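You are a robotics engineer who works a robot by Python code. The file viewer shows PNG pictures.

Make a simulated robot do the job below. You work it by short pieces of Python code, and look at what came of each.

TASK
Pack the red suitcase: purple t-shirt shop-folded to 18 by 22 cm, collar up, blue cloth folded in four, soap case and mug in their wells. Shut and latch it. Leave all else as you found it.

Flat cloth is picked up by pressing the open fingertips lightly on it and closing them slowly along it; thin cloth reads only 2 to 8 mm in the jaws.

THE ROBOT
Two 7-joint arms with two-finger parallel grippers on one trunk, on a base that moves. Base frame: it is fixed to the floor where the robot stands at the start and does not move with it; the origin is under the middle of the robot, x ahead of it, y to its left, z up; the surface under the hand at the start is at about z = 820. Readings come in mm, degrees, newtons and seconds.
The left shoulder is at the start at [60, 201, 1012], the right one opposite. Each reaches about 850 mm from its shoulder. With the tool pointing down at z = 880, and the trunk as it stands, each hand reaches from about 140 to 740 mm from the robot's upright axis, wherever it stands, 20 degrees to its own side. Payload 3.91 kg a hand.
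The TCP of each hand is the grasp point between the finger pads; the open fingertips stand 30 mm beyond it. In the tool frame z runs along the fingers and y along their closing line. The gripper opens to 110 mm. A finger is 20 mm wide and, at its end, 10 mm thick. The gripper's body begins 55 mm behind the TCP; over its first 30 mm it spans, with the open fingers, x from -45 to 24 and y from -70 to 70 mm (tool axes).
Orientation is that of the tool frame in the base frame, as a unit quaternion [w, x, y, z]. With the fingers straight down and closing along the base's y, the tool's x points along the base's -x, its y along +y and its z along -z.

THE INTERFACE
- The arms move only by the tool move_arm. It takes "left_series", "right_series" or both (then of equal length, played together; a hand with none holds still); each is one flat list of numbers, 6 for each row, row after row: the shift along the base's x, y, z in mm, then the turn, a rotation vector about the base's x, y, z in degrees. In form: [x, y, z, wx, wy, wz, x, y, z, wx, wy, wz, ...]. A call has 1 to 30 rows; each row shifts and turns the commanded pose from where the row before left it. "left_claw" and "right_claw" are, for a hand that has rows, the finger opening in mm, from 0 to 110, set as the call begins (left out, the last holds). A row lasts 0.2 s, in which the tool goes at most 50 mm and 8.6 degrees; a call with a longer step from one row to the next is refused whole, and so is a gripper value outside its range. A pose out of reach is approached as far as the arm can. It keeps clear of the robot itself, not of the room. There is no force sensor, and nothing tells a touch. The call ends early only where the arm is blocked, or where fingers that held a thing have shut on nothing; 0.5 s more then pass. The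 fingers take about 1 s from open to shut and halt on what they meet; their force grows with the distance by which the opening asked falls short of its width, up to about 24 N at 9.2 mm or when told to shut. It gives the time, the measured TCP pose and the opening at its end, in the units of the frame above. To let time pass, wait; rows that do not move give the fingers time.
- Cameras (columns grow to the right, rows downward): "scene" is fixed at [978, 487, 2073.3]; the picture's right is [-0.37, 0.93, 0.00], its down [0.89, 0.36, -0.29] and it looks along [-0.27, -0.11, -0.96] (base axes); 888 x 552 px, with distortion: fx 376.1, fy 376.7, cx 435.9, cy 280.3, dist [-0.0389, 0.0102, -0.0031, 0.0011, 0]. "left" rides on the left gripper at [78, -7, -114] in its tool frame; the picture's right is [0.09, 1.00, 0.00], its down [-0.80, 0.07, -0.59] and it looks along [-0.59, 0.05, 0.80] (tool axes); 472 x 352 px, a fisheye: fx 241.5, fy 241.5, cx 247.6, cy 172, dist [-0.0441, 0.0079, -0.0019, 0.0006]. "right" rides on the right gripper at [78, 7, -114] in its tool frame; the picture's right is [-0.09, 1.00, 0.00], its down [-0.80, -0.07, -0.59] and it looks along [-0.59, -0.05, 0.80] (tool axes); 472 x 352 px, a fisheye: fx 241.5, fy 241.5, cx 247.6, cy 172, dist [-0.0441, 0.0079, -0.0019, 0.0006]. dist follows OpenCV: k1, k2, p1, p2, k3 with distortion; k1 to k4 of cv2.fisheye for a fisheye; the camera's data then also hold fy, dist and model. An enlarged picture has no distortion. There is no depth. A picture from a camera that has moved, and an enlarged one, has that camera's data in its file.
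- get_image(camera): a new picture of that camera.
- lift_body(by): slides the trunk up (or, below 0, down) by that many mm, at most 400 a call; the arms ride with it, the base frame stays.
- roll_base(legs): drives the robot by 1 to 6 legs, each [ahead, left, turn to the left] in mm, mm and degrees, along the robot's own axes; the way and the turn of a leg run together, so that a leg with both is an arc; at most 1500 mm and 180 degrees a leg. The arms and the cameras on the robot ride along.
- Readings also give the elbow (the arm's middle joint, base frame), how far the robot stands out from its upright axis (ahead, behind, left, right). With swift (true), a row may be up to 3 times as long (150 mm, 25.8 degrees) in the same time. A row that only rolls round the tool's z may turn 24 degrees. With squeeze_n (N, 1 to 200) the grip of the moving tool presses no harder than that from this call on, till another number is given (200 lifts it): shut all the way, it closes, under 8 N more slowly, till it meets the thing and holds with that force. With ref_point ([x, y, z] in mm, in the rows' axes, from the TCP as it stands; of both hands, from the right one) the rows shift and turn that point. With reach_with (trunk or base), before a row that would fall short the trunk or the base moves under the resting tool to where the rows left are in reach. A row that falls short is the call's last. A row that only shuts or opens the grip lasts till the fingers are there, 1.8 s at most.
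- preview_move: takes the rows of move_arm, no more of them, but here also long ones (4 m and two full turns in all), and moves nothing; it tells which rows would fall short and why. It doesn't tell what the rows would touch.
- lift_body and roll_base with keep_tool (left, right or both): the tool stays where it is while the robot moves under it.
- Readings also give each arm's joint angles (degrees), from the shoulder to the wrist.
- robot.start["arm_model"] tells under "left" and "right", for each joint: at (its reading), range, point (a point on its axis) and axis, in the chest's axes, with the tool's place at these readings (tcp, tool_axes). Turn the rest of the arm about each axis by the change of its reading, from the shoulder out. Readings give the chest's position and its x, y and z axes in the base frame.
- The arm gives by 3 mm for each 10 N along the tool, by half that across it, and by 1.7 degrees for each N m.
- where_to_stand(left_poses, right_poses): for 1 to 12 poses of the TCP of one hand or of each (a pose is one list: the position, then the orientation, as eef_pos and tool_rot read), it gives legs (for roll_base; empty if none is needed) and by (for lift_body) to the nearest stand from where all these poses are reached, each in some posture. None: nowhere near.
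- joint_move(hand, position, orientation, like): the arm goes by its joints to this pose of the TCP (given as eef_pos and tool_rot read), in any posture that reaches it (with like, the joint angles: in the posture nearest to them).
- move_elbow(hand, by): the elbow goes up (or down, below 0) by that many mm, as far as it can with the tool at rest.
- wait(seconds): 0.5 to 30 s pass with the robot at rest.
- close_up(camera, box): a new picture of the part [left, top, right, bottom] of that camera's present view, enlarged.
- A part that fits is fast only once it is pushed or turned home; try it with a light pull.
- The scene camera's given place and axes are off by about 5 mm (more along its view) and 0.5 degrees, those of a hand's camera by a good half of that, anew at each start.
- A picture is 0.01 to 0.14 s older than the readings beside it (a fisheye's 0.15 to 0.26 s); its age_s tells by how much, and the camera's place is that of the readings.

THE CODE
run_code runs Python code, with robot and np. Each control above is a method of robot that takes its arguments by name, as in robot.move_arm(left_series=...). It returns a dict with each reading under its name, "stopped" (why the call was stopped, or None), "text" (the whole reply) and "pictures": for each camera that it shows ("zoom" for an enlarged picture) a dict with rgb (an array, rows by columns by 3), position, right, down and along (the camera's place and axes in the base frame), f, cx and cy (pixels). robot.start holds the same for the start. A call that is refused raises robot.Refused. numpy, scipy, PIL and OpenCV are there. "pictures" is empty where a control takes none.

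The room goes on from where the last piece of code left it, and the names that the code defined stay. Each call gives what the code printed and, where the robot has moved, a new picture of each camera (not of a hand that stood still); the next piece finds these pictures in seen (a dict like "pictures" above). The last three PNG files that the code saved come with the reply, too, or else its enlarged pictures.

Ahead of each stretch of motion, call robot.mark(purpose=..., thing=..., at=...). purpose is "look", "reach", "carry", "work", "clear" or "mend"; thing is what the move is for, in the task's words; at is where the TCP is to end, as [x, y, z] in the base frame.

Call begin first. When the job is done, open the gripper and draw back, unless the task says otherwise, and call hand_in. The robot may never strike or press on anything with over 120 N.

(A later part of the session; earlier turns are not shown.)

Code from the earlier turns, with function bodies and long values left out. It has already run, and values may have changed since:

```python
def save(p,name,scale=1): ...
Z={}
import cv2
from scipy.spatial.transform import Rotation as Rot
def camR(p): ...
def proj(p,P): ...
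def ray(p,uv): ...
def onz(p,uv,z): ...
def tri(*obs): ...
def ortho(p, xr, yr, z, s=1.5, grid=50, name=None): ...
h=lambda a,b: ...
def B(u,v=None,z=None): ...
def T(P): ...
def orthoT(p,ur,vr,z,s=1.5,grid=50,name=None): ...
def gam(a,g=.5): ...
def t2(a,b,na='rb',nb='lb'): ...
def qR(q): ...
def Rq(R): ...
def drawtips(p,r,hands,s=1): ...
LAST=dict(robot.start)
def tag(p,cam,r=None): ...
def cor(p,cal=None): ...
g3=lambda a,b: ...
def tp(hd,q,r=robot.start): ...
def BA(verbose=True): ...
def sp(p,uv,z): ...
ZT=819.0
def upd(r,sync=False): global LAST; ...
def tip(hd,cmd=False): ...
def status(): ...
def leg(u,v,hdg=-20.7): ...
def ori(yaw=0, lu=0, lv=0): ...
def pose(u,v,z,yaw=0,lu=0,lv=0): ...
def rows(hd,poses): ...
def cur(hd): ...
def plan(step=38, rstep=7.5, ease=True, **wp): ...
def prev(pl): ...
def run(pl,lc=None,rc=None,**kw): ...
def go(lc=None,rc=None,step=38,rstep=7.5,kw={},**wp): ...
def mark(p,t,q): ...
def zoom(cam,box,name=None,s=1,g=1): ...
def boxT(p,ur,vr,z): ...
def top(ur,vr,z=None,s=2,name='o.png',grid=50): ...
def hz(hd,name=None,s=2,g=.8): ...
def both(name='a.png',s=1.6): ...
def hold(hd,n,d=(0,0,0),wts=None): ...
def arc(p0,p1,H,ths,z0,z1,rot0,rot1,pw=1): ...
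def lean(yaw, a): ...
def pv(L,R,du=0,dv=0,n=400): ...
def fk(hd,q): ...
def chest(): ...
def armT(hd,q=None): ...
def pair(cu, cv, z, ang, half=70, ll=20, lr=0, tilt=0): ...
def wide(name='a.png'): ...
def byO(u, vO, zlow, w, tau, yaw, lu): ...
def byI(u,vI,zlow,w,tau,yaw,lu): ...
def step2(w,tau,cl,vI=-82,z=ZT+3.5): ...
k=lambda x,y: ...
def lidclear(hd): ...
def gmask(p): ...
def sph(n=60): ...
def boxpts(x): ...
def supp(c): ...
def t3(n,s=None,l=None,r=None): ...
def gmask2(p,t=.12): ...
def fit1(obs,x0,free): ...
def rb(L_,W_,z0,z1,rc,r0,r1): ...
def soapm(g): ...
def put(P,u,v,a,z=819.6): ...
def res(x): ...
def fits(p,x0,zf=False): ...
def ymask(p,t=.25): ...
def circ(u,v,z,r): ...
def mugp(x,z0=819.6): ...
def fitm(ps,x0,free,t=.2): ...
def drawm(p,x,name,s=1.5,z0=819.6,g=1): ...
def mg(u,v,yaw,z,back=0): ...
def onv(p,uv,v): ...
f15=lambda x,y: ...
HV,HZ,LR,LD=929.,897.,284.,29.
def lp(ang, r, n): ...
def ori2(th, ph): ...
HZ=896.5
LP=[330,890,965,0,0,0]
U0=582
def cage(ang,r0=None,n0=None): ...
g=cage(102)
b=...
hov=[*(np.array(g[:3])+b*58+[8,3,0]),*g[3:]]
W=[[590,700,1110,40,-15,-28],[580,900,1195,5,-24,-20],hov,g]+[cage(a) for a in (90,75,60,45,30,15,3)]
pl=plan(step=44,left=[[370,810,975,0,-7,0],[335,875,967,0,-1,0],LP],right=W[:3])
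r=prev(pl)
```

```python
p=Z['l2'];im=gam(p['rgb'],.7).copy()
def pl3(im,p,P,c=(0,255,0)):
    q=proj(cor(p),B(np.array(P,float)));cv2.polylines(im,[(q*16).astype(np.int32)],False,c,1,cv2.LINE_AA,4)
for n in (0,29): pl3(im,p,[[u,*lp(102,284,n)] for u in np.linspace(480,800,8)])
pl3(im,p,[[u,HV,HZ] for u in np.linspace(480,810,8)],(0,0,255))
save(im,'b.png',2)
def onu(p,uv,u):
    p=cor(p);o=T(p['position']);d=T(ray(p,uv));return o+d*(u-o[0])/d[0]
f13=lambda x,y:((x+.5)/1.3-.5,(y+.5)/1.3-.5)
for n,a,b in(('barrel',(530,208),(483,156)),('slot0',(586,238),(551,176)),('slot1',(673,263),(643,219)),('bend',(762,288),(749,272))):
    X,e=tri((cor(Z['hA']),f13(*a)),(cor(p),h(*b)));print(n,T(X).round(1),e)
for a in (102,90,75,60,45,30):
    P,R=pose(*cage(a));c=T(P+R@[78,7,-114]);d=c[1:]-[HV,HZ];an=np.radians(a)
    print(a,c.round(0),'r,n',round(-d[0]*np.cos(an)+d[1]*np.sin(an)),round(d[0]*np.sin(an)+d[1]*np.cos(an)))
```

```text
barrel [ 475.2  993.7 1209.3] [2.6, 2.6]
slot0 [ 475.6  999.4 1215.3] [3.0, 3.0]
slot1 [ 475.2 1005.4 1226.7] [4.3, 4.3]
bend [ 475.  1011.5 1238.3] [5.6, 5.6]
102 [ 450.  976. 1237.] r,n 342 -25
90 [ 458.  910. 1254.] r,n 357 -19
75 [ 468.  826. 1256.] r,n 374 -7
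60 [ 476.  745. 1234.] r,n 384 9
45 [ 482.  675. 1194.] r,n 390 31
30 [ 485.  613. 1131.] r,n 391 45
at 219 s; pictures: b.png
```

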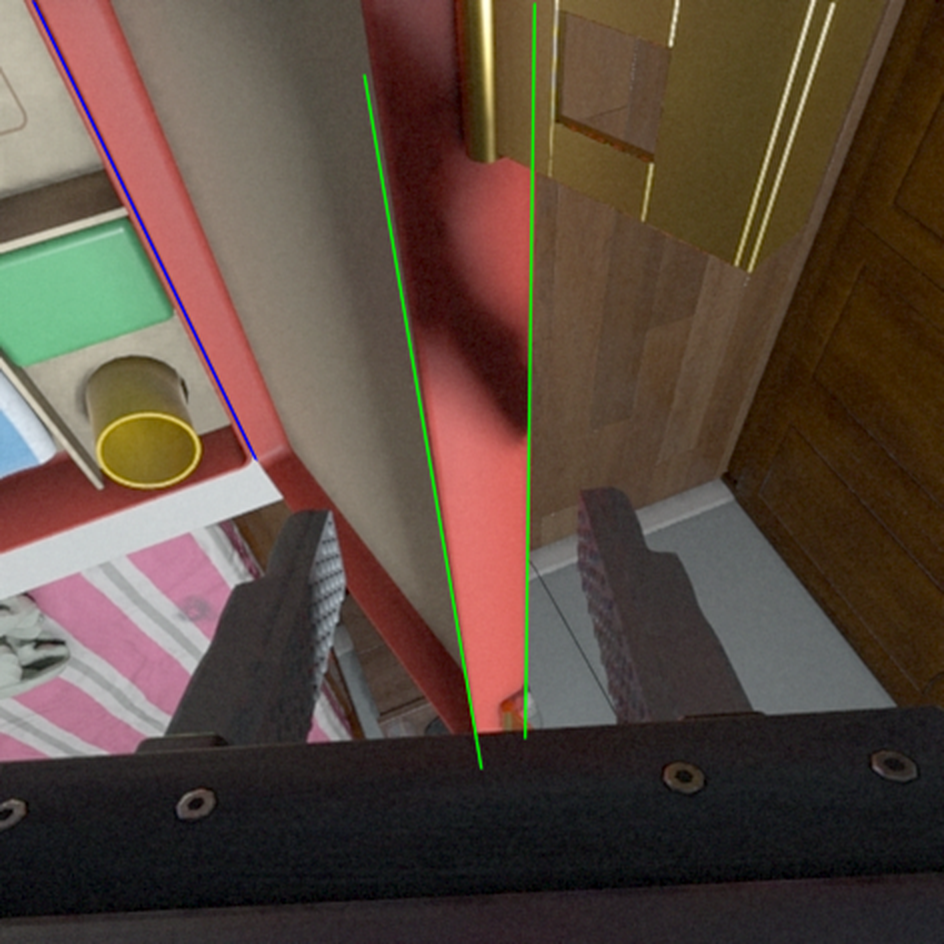

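```python
for n,a,b in(('barrel',(400,385),(483,156)),('slot0',(467,398),(551,176)),('slot1',(548,424),(643,219)),('bend',(635,453),(749,272))):
    X,e=tri((cor(Z['hA']),f13(*a)),(cor(p),h(*b)));print(n,T(X).round(1),e)
mark('reach','suitcase lid',g);go(step=20,right=[g]);status()
pl=plan(step=22,right=[cage(a) for a in (96,90,84,78,72)]);r=prev(pl)
if 'every row' in r['text'] and not LAST['stopped']:
    mark('work','suitcase lid',cage(3));run(pl,None,42);status()
    p=zoom('right',[130,20,370,260]);Z['l3']=p;im=gam(p['rgb'],.7).copy()
    for n in (0,29): pl3(im,p,[[u,*lp(72,284,n)] for u in np.linspace(520,800,8)])
    save(im,'b.png',2)
```

```text
barrel [ 494.4 1004.7 1175.6] [0.2, 0.2]
slot0 [ 493.1 1009.8 1188. ] [0.3, 0.3]
slot1 [ 492.9 1015.8 1203.8] [0.6, 0.6]
bend [ 493.  1021.9 1220. ] [0.6, 0.6]
t 220.6 stopped None
left tip [330.  890.4 964.7] cmd [330. 890. 965.] dR 0.3 w 19.7 q [-5.1, -9.4, -6.1, 146.5, -30.0, 46.8, 20.7]
right tip [ 582.8 1002.8 1141.3] cmd [ 582.  1002.8 1142.5] dR 0.2 w 54.0 q [-59.1, 68.4, 3.0, 33.8, -26.3, 66.6, 67.7]
base [113.2 647.7] -21.0 chest z 1103.3
8 rows: every row is in reach
t 222.7 stopped None
left tip [330.3 890.  964.9] cmd [330. 890. 965.] dR 0.3 w 19.7 q [-5.1, -9.5, -6.2, 146.3, -29.9, 46.9, 20.4]
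right tip [ 581.9  864.5 1146.6] cmd [ 582.   864.7 1147.4] dR 0.2 w 42.2 q [-38.1, 42.1, 14.0, 73.8, -16.9, 47.8, 57.6]
base [113.2 647.6] -21.0 chest z 1102.7
at 223 s; pictures: scene, right, b.png
```

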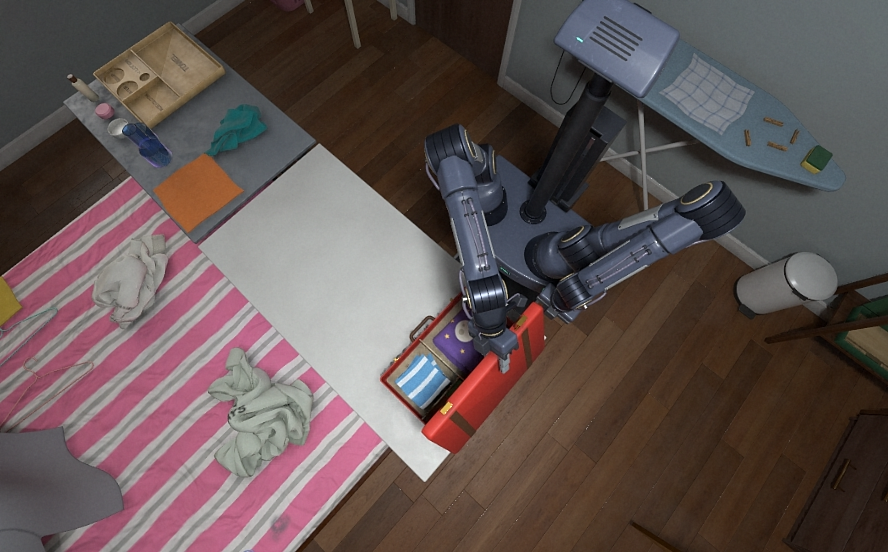

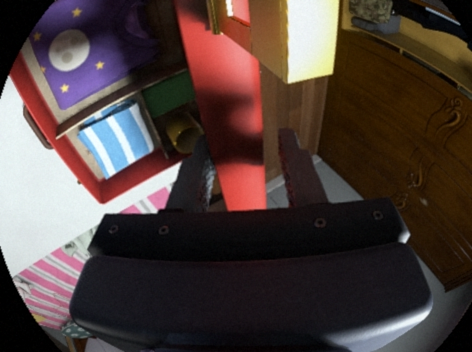

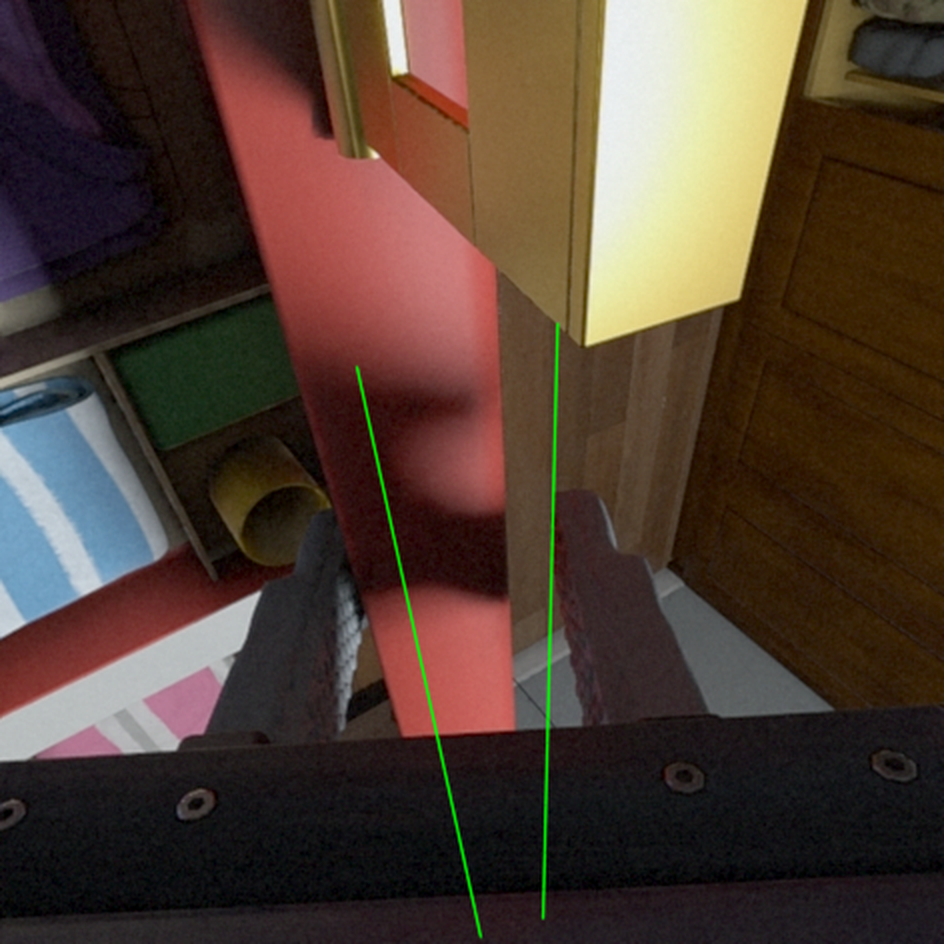

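```python
pl=plan(step=26,right=[cage(a) for a in (64,56,48,40,32,24,16,10,5.5)]);r=prev(pl)
if 'every row' in r['text']:
    run(pl);status()
    p=zoom('right',[130,20,370,260]);Z['l4']=p;im=gam(p['rgb'],.7).copy()
    for n in (0,29): pl3(im,p,[[u,*lp(5.5,284,n)] for u in np.linspace(520,800,8)])
    pl3(im,p,[[u,*lp(0,284,0)] for u in np.linspace(520,800,8)],(0,0,255))
    save(im,'b.png',2)
    top((380,840),(560,960),ZT+100,2,'o.png',50)
```

```text
13 rows: every row is in reach
t 225.8 stopped None
left tip [330.2 889.2 965.2] cmd [330. 890. 965.] dR 0.4 w 19.7 q [-5.1, -9.7, -6.2, 146.4, -29.9, 46.9, 20.4]
right tip [582.5 665.1 937.6] cmd [582.  666.2 938.4] dR 0.2 w 42.5 q [41.0, 66.7, 51.8, 107.4, 4.0, 20.1, -13.8]
base [113.2 647.7] -21.1 chest z 1102.8
at 226 s; pictures: scene, right, b.png, o.png
```

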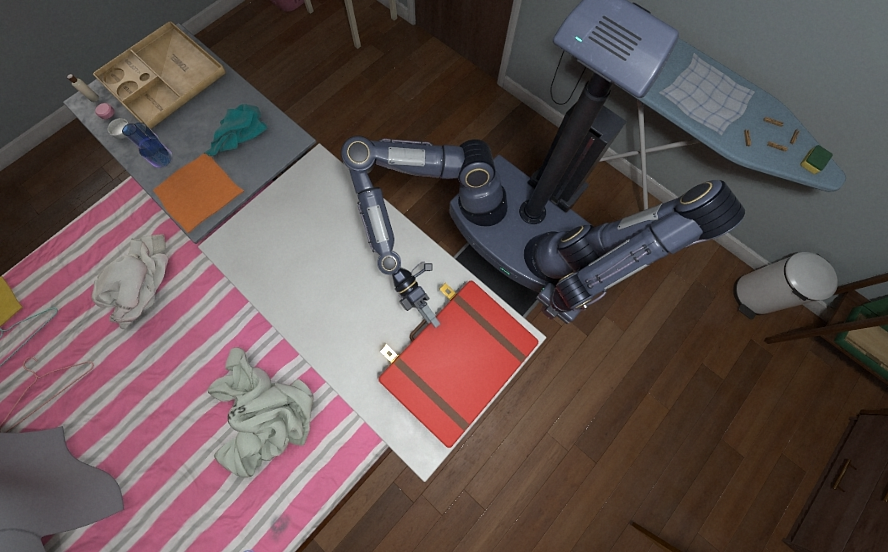

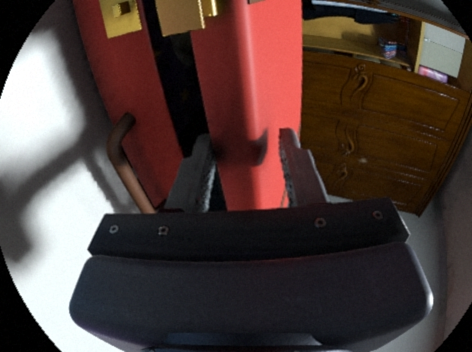

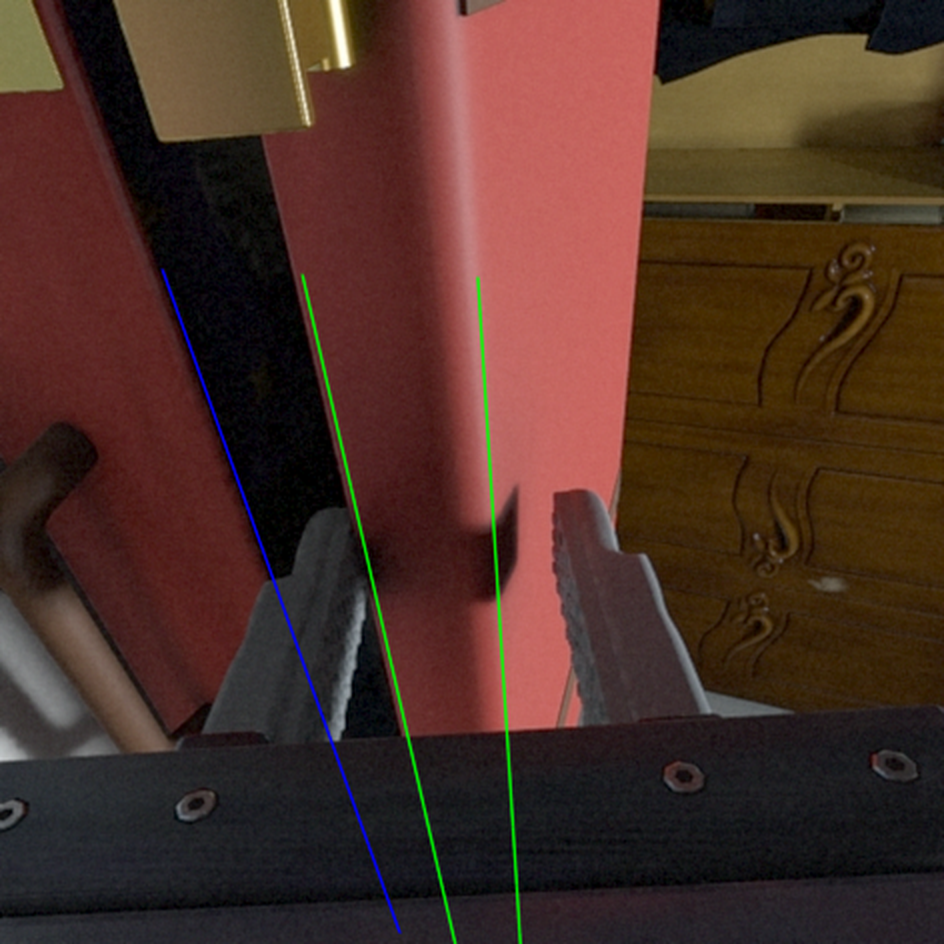

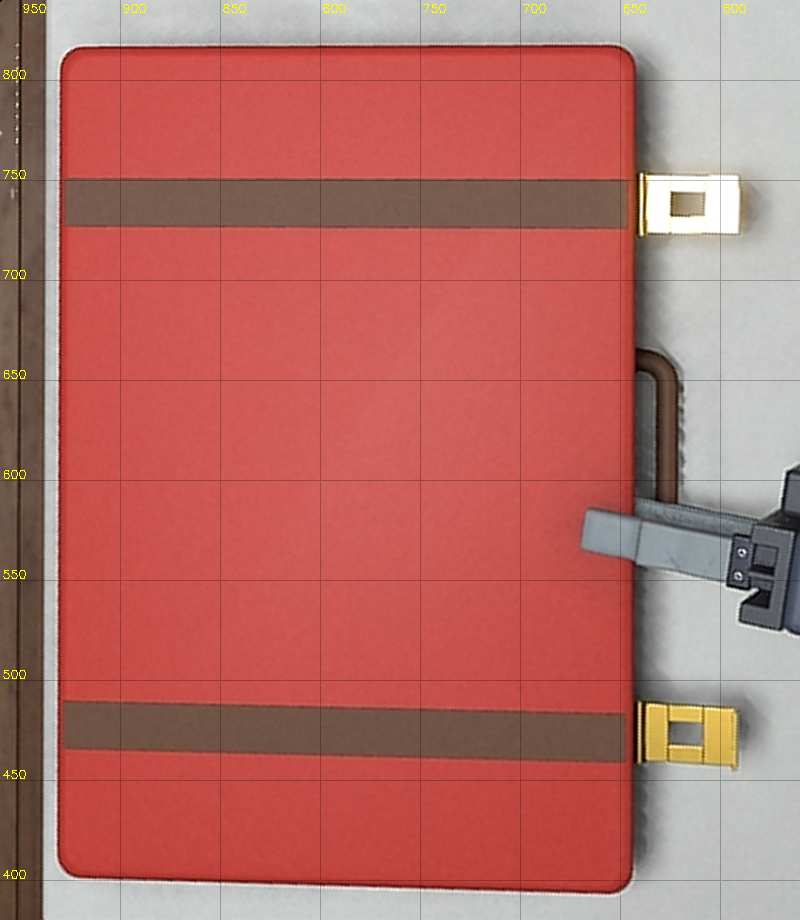

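```python
c=np.array(cage(3.25));d=lambda dv,dz:list(c+[0,dv,dz,0,0,0])
mark('work','suitcase lid',d(-32,0))
go(step=7,right=[list(c),d(-5,0),d(-11,-2),d(-20,-1.5),d(-32,0)]);status()
p=zoom('right',[130,20,370,260]);Z['l5']=p;im=gam(p['rgb'],.7).copy()
for n in (0,29): pl3(im,p,[[u,*lp(0,284,n)] for u in np.linspace(520,800,8)])
save(im,'b.png',2)
Z['sh']=top((380,840),(560,960),ZT+95,2,'o.png',50)
Z['l6']=zoom('right',[130,0,300,110],'z.png',2,.7)
```

```text
t 228.6 stopped None
left tip [330.1 889.2 965.2] cmd [330. 890. 965.] dR 0.4 w 19.7 q [-5.1, -9.7, -6.2, 146.4, -29.8, 47.0, 20.4]
right tip [582.2 631.5 927.1] cmd [582.  632.4 928.1] dR 0.1 w 42.2 q [47.7, 68.8, 53.5, 106.3, 0.4, 25.2, -14.8]
base [113.2 647.7] -21.0 chest z 1102.5
at 229 s; pictures: scene, right, b.png, o.png, z.png
```

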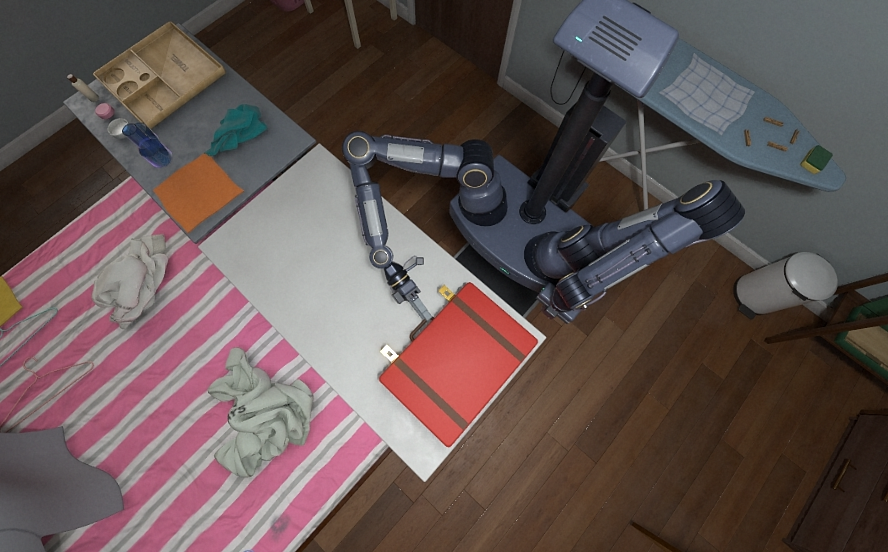

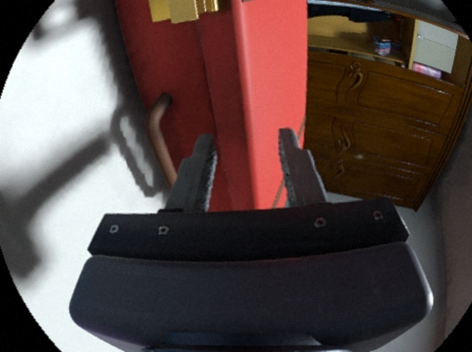

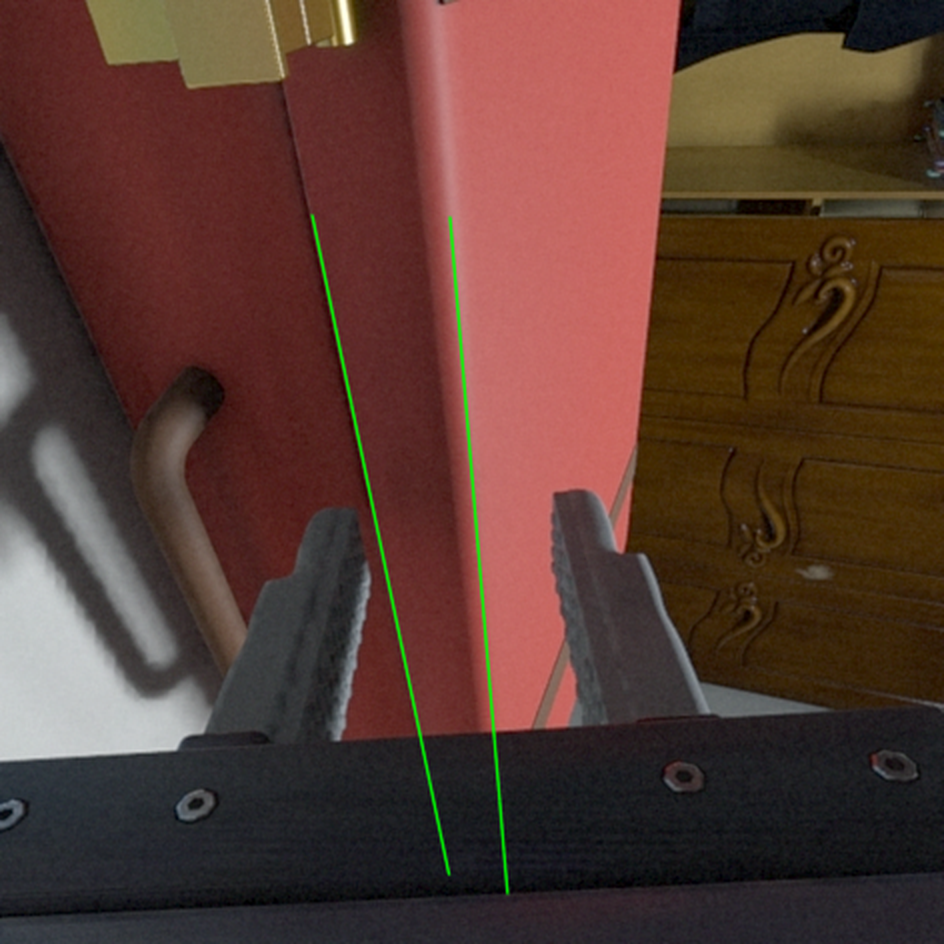

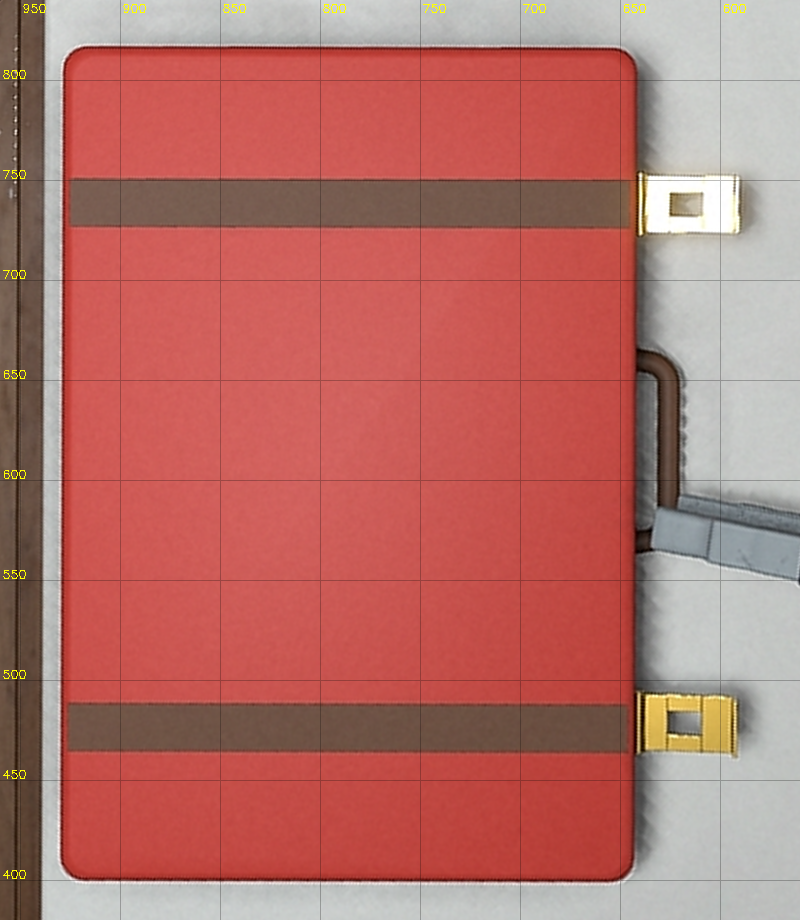

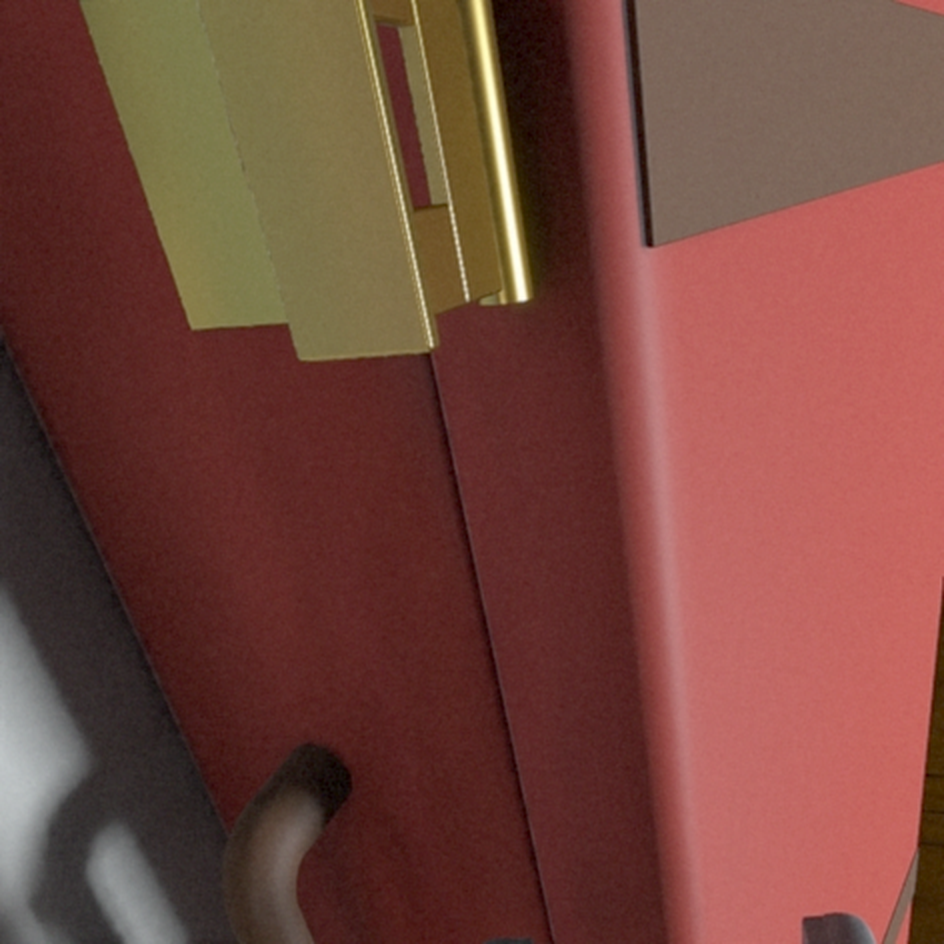

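```python
HH=np.array([640.3,912.5])
def hp(u,al,extra=0):
    s=np.interp(al,[0,20,45,75,100],[45.3,42,36,30,27]);be=np.interp(al,[0,45,100],[40,34,25]);a=np.radians(al)
    dl=np.radians(al-(90-be));off=1.3+4*abs(np.sin(dl))-6*np.cos(dl)+6-extra
    q=HH+s*np.array([-np.sin(a),-np.cos(a)])+off*np.array([-np.cos(a),np.sin(a)])
    return [u,*q,*ori2(-be,6)]
for al in (100,75,45,20,0): print(np.round(hp(479,al),1))
o=hp(479,100)[3:]
pv([[590,760,922,0,-8,0]]*7,[[479,612,940,*o],hp(479,100),hp(479,45),hp(479,0),[738,612,950,*o],hp(738,100),hp(738,0)])
pl=plan(step=30,rstep=7,left=[[420,845,972,0,-4,0],[555,775,955,0,-8,0],[590,760,932,0,-8,0]],right=[[570,622,945,*ori2(-56,7)],[505,610,958,*ori2(-32,6)],[479,612,936,*o]]);r=prev(pl)
if 'every row' in r['text']:
    mark('reach','near latch',[479,612,936]);run(pl,20,0);status()
    p=zoom('right',[150,40,340,230]);Z['h1']=p;im=gam(p['rgb'],.7).copy()
    def hasp(u,al):
        a=np.radians(al);e=np.array([-np.sin(a),-np.cos(a)]);a2=a+np.radians(67);e2=np.array([-np.sin(a2),-np.cos(a2)])
        return [[u,*HH],[u,*(HH+47.5*e)],[u,*(HH+47.5*e+14*e2)]]
    pl3(im,p,hasp(464,100));pl3(im,p,hasp(494,100));save(im,'b.png',2)
    pL_=zoom('left',[170,60,340,230],'c2.png',1.5,.7)
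```

```text
[479.  614.5 921.8  -1.3  -6.2 -24.9]
[479.  610.7 907.1  -1.6  -6.3 -29. ]
[479.  613.3 888.6  -1.8  -6.4 -33.9]
[479.  621.8 874.5  -2.   -6.4 -37.2]
[479.  633.8 867.2  -2.2  -6.5 -39.8]
every row is in reach
11 rows: every row is in reach
t 232.0 stopped None
left tip [590.5 759.7 932.6] cmd [590. 760. 932.] dR 0.5 w 19.7 q [-14.8, 36.7, 0.4, 103.9, -33.7, 42.1, 39.8]
right tip [479.5 611.5 935.5] cmd [479. 612. 936.] dR 0.3 w 0.0 q [-2.0, 28.5, 16.1, 126.4, -13.3, 19.1, 27.8]
base [113.2 647.7] -21.0 chest z 1102.5
at 232 s; pictures: scene, right, left, b.png, c2.png
```

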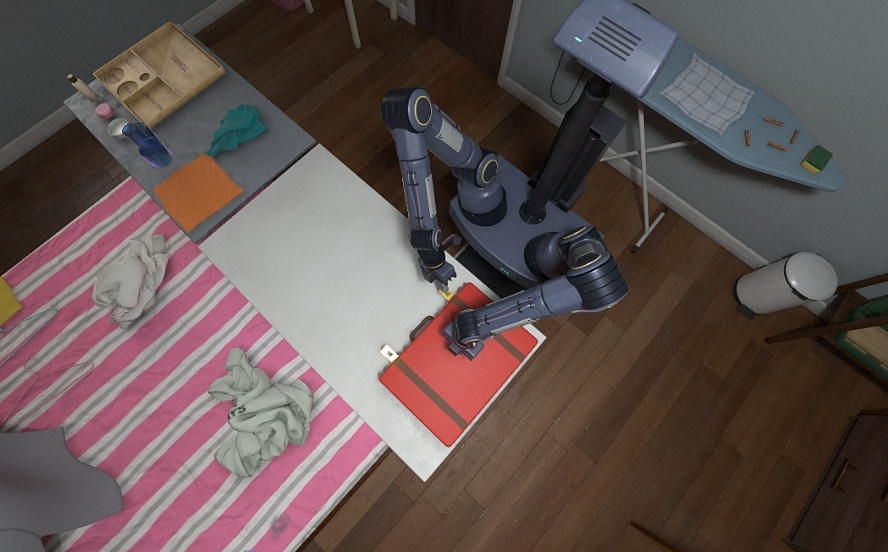

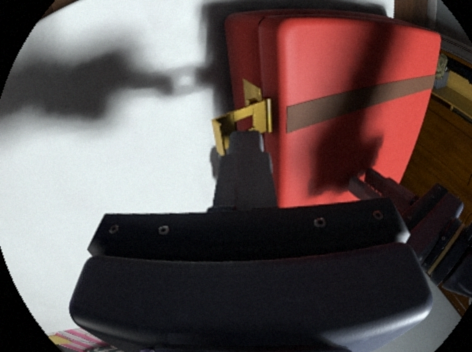

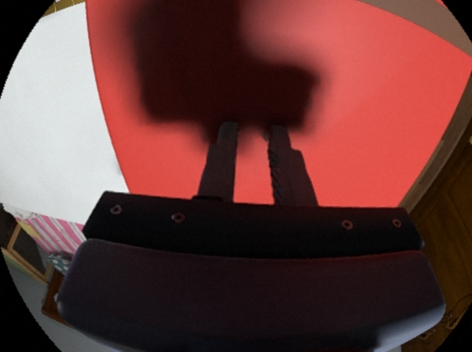

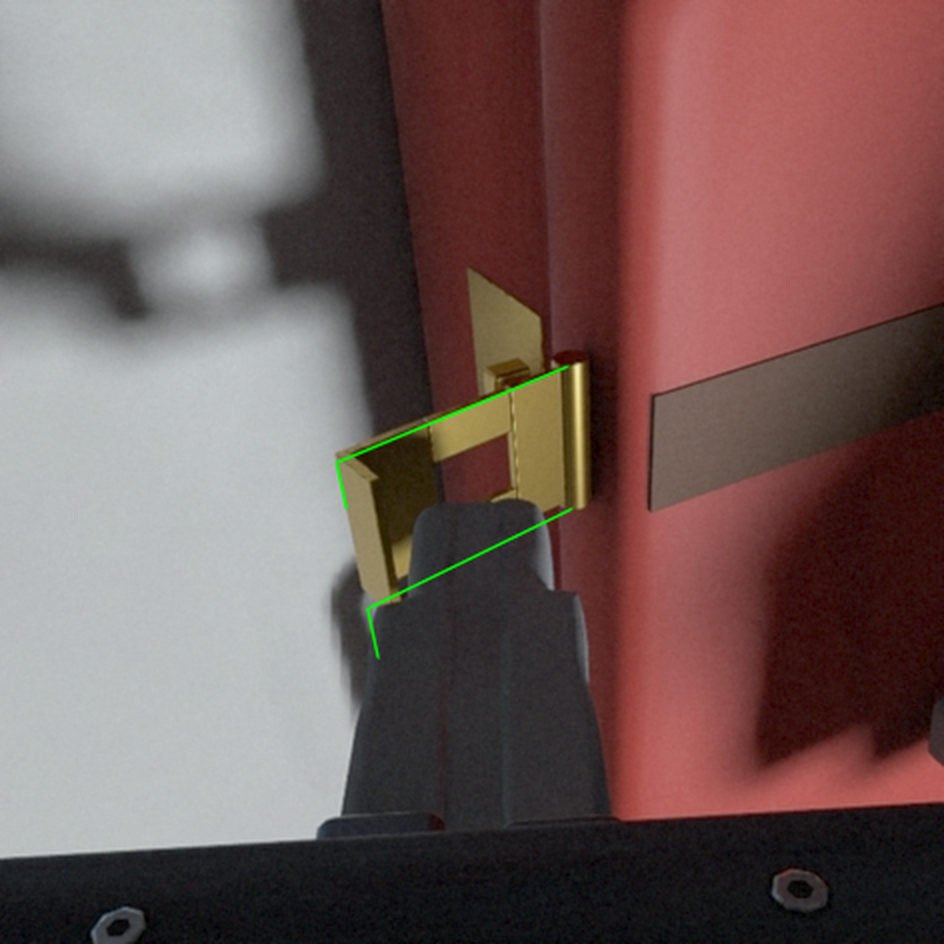

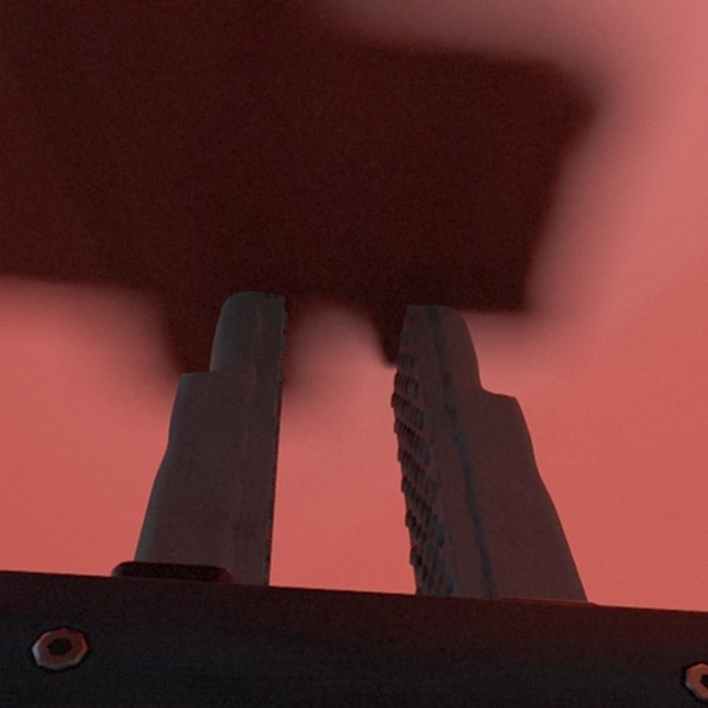

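```python
def hp(u,al,extra=0):
    s=np.interp(al,[0,20,45,75,100],[37,35,32,29,27]);be=np.interp(al,[0,45,100],[40,34,25]);a=np.radians(al)
    dl=np.radians(al-(90-be));off=1.3+4*abs(np.sin(dl))-6*np.cos(dl)+6-extra
    q=HH+s*np.array([-np.sin(a),-np.cos(a)])+off*np.array([-np.cos(a),np.sin(a)])
    return [u,*q,*ori2(-be,6)]
UA=494.5;Lp=[590,760,922.5,0,-8,0]
mark('work','near latch',hp(UA,0))
go(step=9,left=[Lp],right=[hp(UA,100,-1)]);status()
pl=plan(step=8,rstep=4,right=[hp(UA,a) for a in (85,70,55,40,25,12,0)]);r=prev(pl)
if 'every row' in r['text']:
    run(pl);status()
    p=zoom('right',[150,40,340,230]);Z['h2']=p;im=gam(p['rgb'],.6).copy();save(im,'c2.png',2)
    pl3(im,p,hasp(464,0)[:2]);save(im,'b.png',2)
    top((380,840),(560,960),ZT+95,2,'o.png',50)
```

```text
t 233.3 stopped None
left tip [590.2 760.1 926.6] cmd [590.  760.  922.5] dR 0.5 w 19.7 q [-14.5, 37.4, 0.1, 104.1, -33.9, 41.0, 39.9]
right tip [495.  614.6 921.7] cmd [494.5 614.7 922.8] dR 0.3 w 0.0 q [-2.1, 32.5, 14.8, 123.5, -14.2, 18.1, 27.2]
base [113.2 647.7] -21.0 chest z 1102.7
9 rows: every row is in reach
t 235.5 stopped None
left tip [590.2 760.1 926.6] cmd [590.  760.  922.5] dR 0.5 w 19.7 q [-14.5, 37.4, 0.2, 104.1, -33.9, 41.1, 39.8]
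right tip [494.6 633.5 874.6] cmd [494.5 633.8 875.5] dR 0.4 w 0.0 q [21.3, 48.3, 29.5, 124.3, -14.0, 5.7, 12.7]
base [113.2 647.7] -21.0 chest z 1102.5
at 236 s; pictures: scene, right, left, c2.png, b.png, o.png
```

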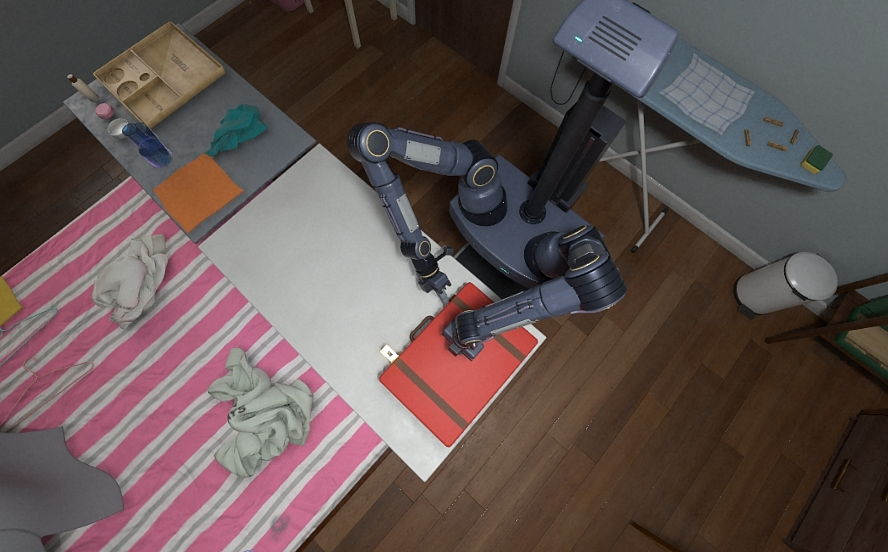

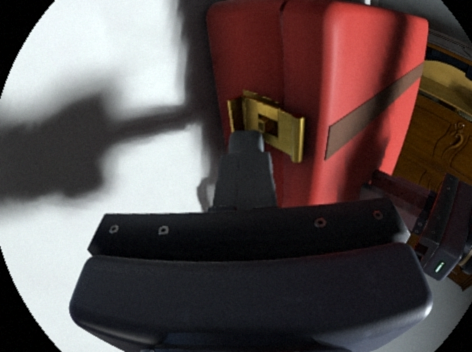

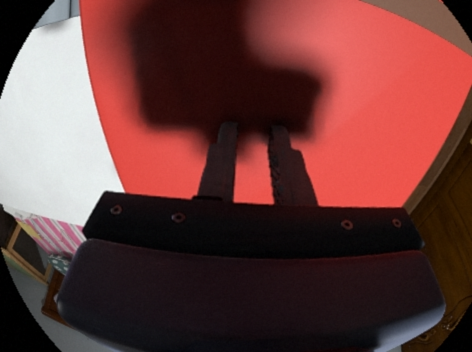

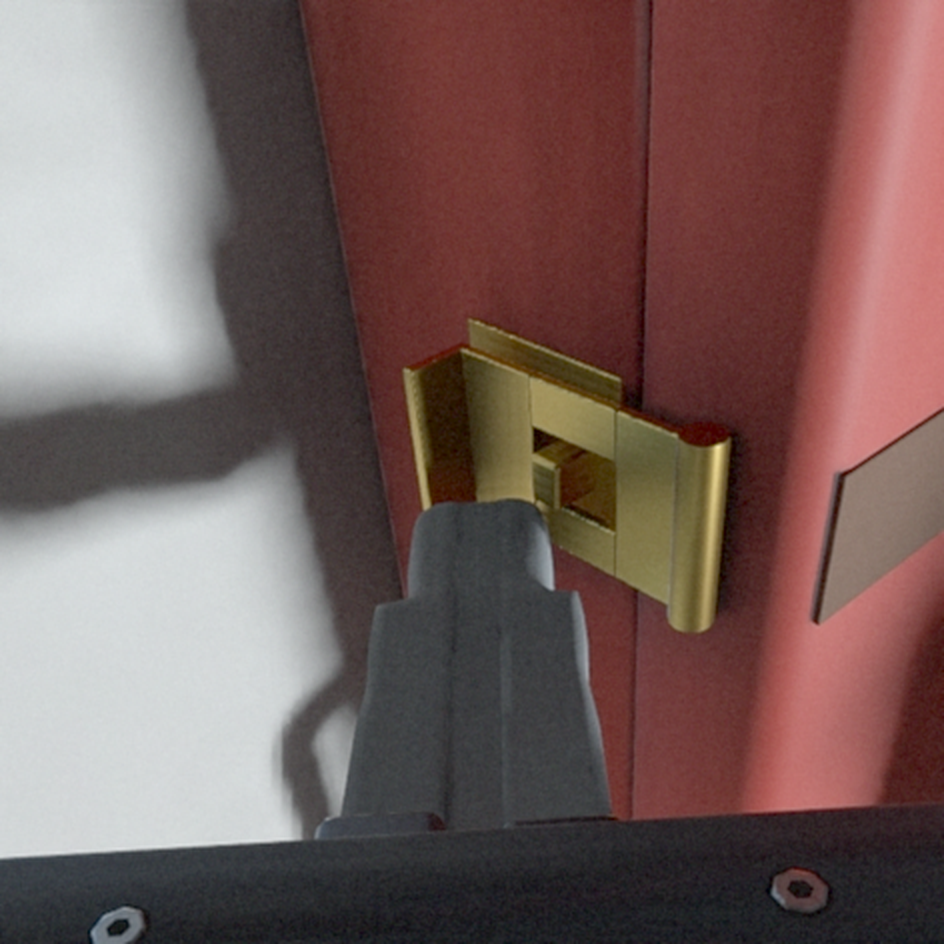

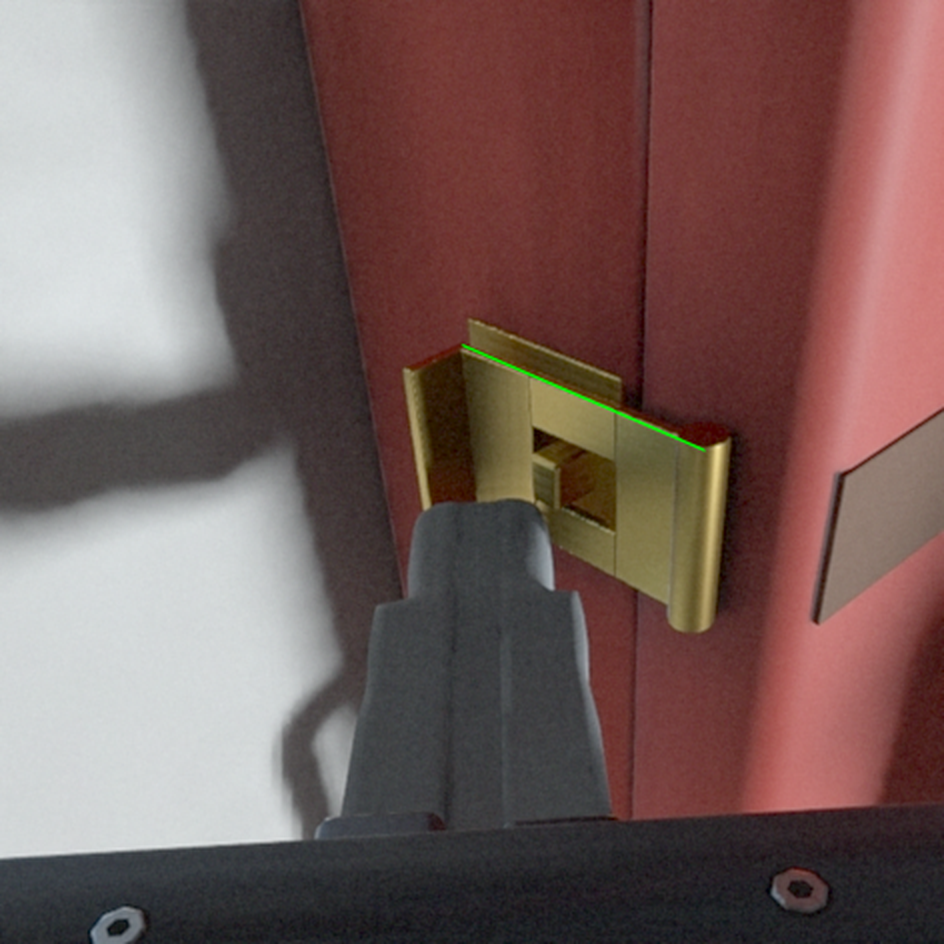

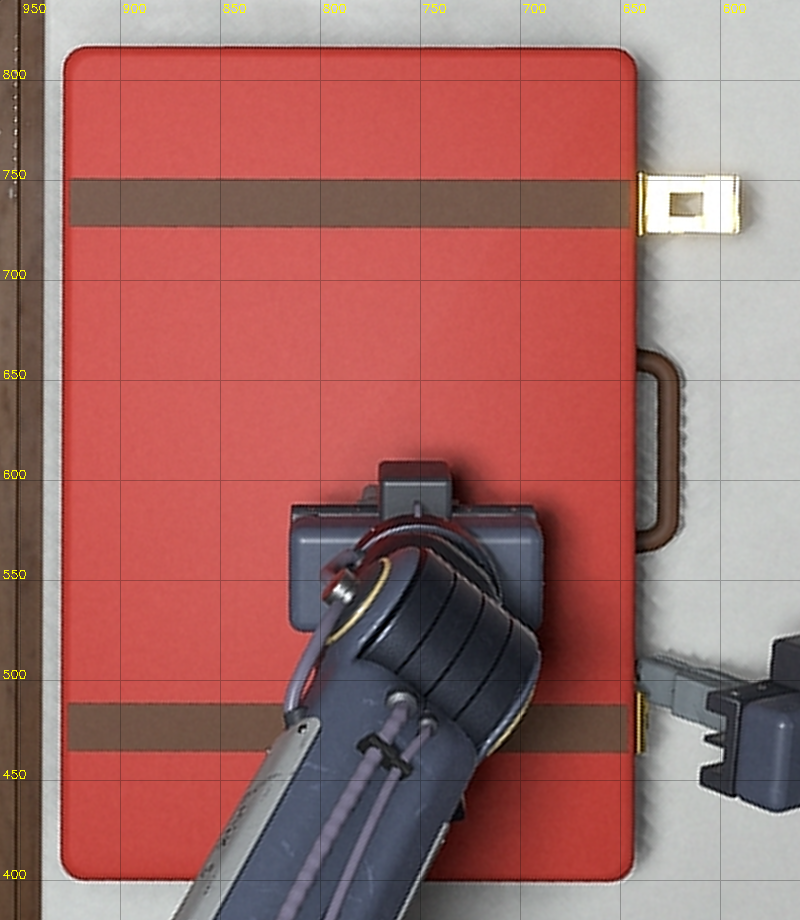

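```python
mark('work','near latch',hp(UA,0,3))
go(step=3,right=[hp(UA,0,3)]);status()
p=zoom('right',[150,40,340,230]);Z['h3']=p;im=gam(p['rgb'],.6).copy()
pl3(im,p,hasp(464,0)[:2]);save(im,'b.png',2)
```

```text
t 236.2 stopped None
left tip [590.3 760.  926.6] cmd [590.  760.  922.5] dR 0.5 w 19.4 q [-14.5, 37.4, 0.1, 104.1, -33.9, 41.1, 39.8]
right tip [494.7 634.4 875.1] cmd [494.5 636.8 875.5] dR 0.2 w 0.0 q [20.6, 48.1, 29.3, 124.1, -13.8, 5.9, 13.0]
base [113.1 647.6] -21.1 chest z 1102.6
at 236 s; pictures: scene, b.png
```

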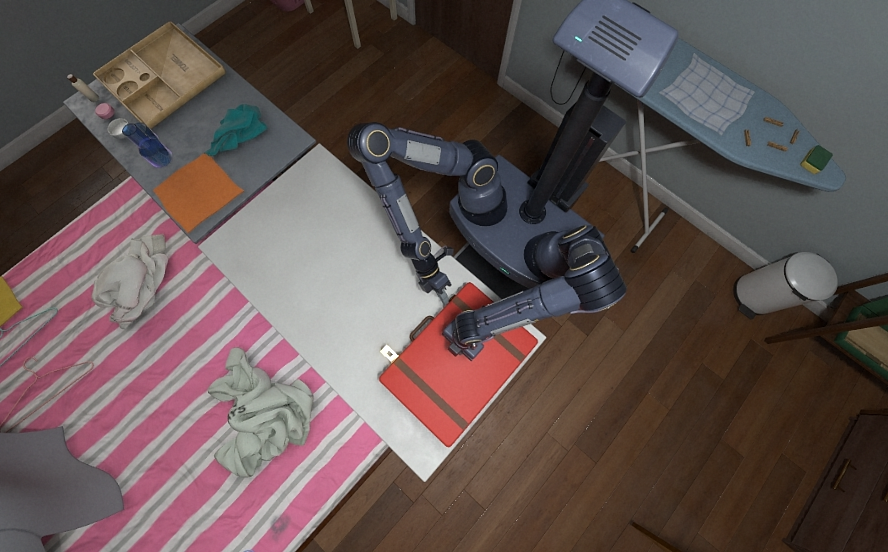

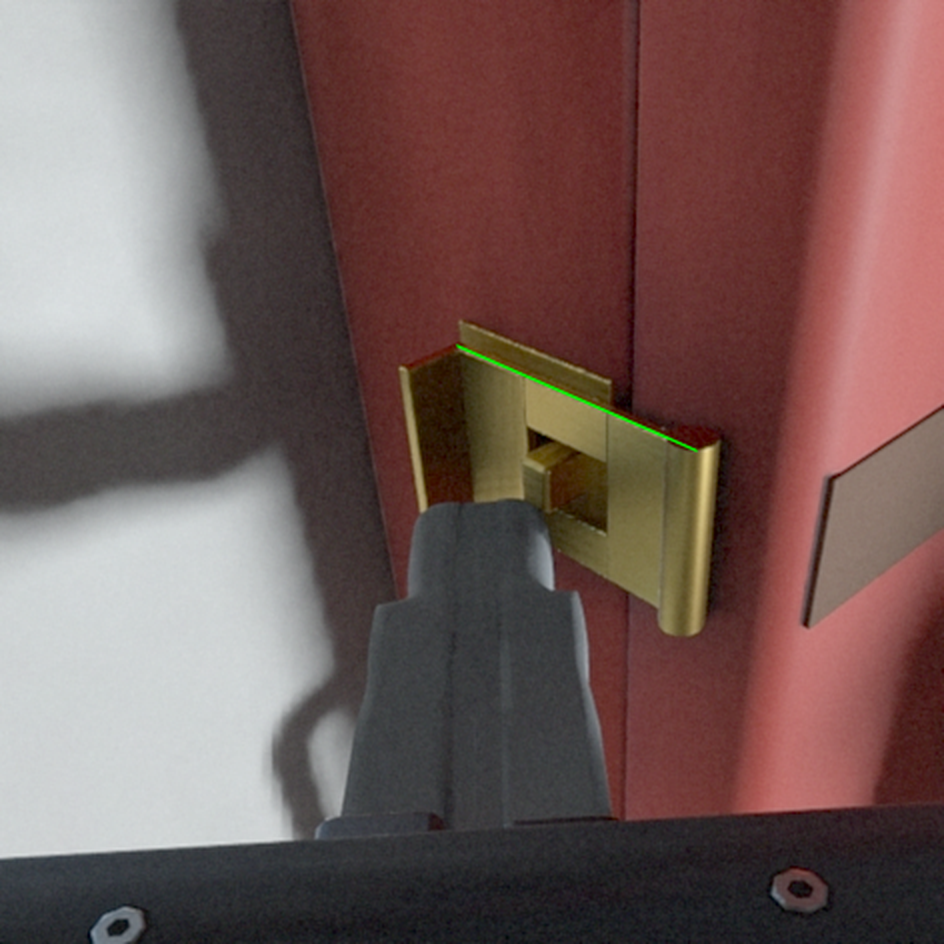

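```python
UB=753.5;o=hp(UB,100)[3:]
pl=plan(step=32,right=[[496,620,884,*ori2(-39,6)],[570,602,930,*ori2(-33,6)],[710,608,952,*ori2(-27,6)],[UB,612.5,936,*o]]);r=prev(pl)
if 'every row' in r['text']:
    mark('reach','far latch',[UB,612.5,936]);run(pl);status()
    p=zoom('right',[150,40,340,230]);Z['h4']=p;im=gam(p['rgb'],.7).copy()
    pl3(im,p,hasp(723.5,100)[:2]);pl3(im,p,hasp(753.5,100)[:2]);save(im,'b.png',2)
    Z['h4S']=top((440,520),(600,680),ZT+70,9,'o.png',20)
```

```text
11 rows: every row is in reach
t 238.9 stopped None
left tip [590.3 760.1 926.6] cmd [590.  760.  922.5] dR 0.5 w 19.4 q [-14.5, 37.2, 0.2, 104.2, -33.8, 41.1, 39.8]
right tip [754.1 612.6 935.5] cmd [753.5 612.5 936. ] dR 0.5 w 0.0 q [1.8, 61.3, 21.8, 59.5, -18.0, 55.5, 17.0]
base [113.2 647.7] -21.1 chest z 1102.1
at 239 s; pictures: scene, right, b.png, o.png
```

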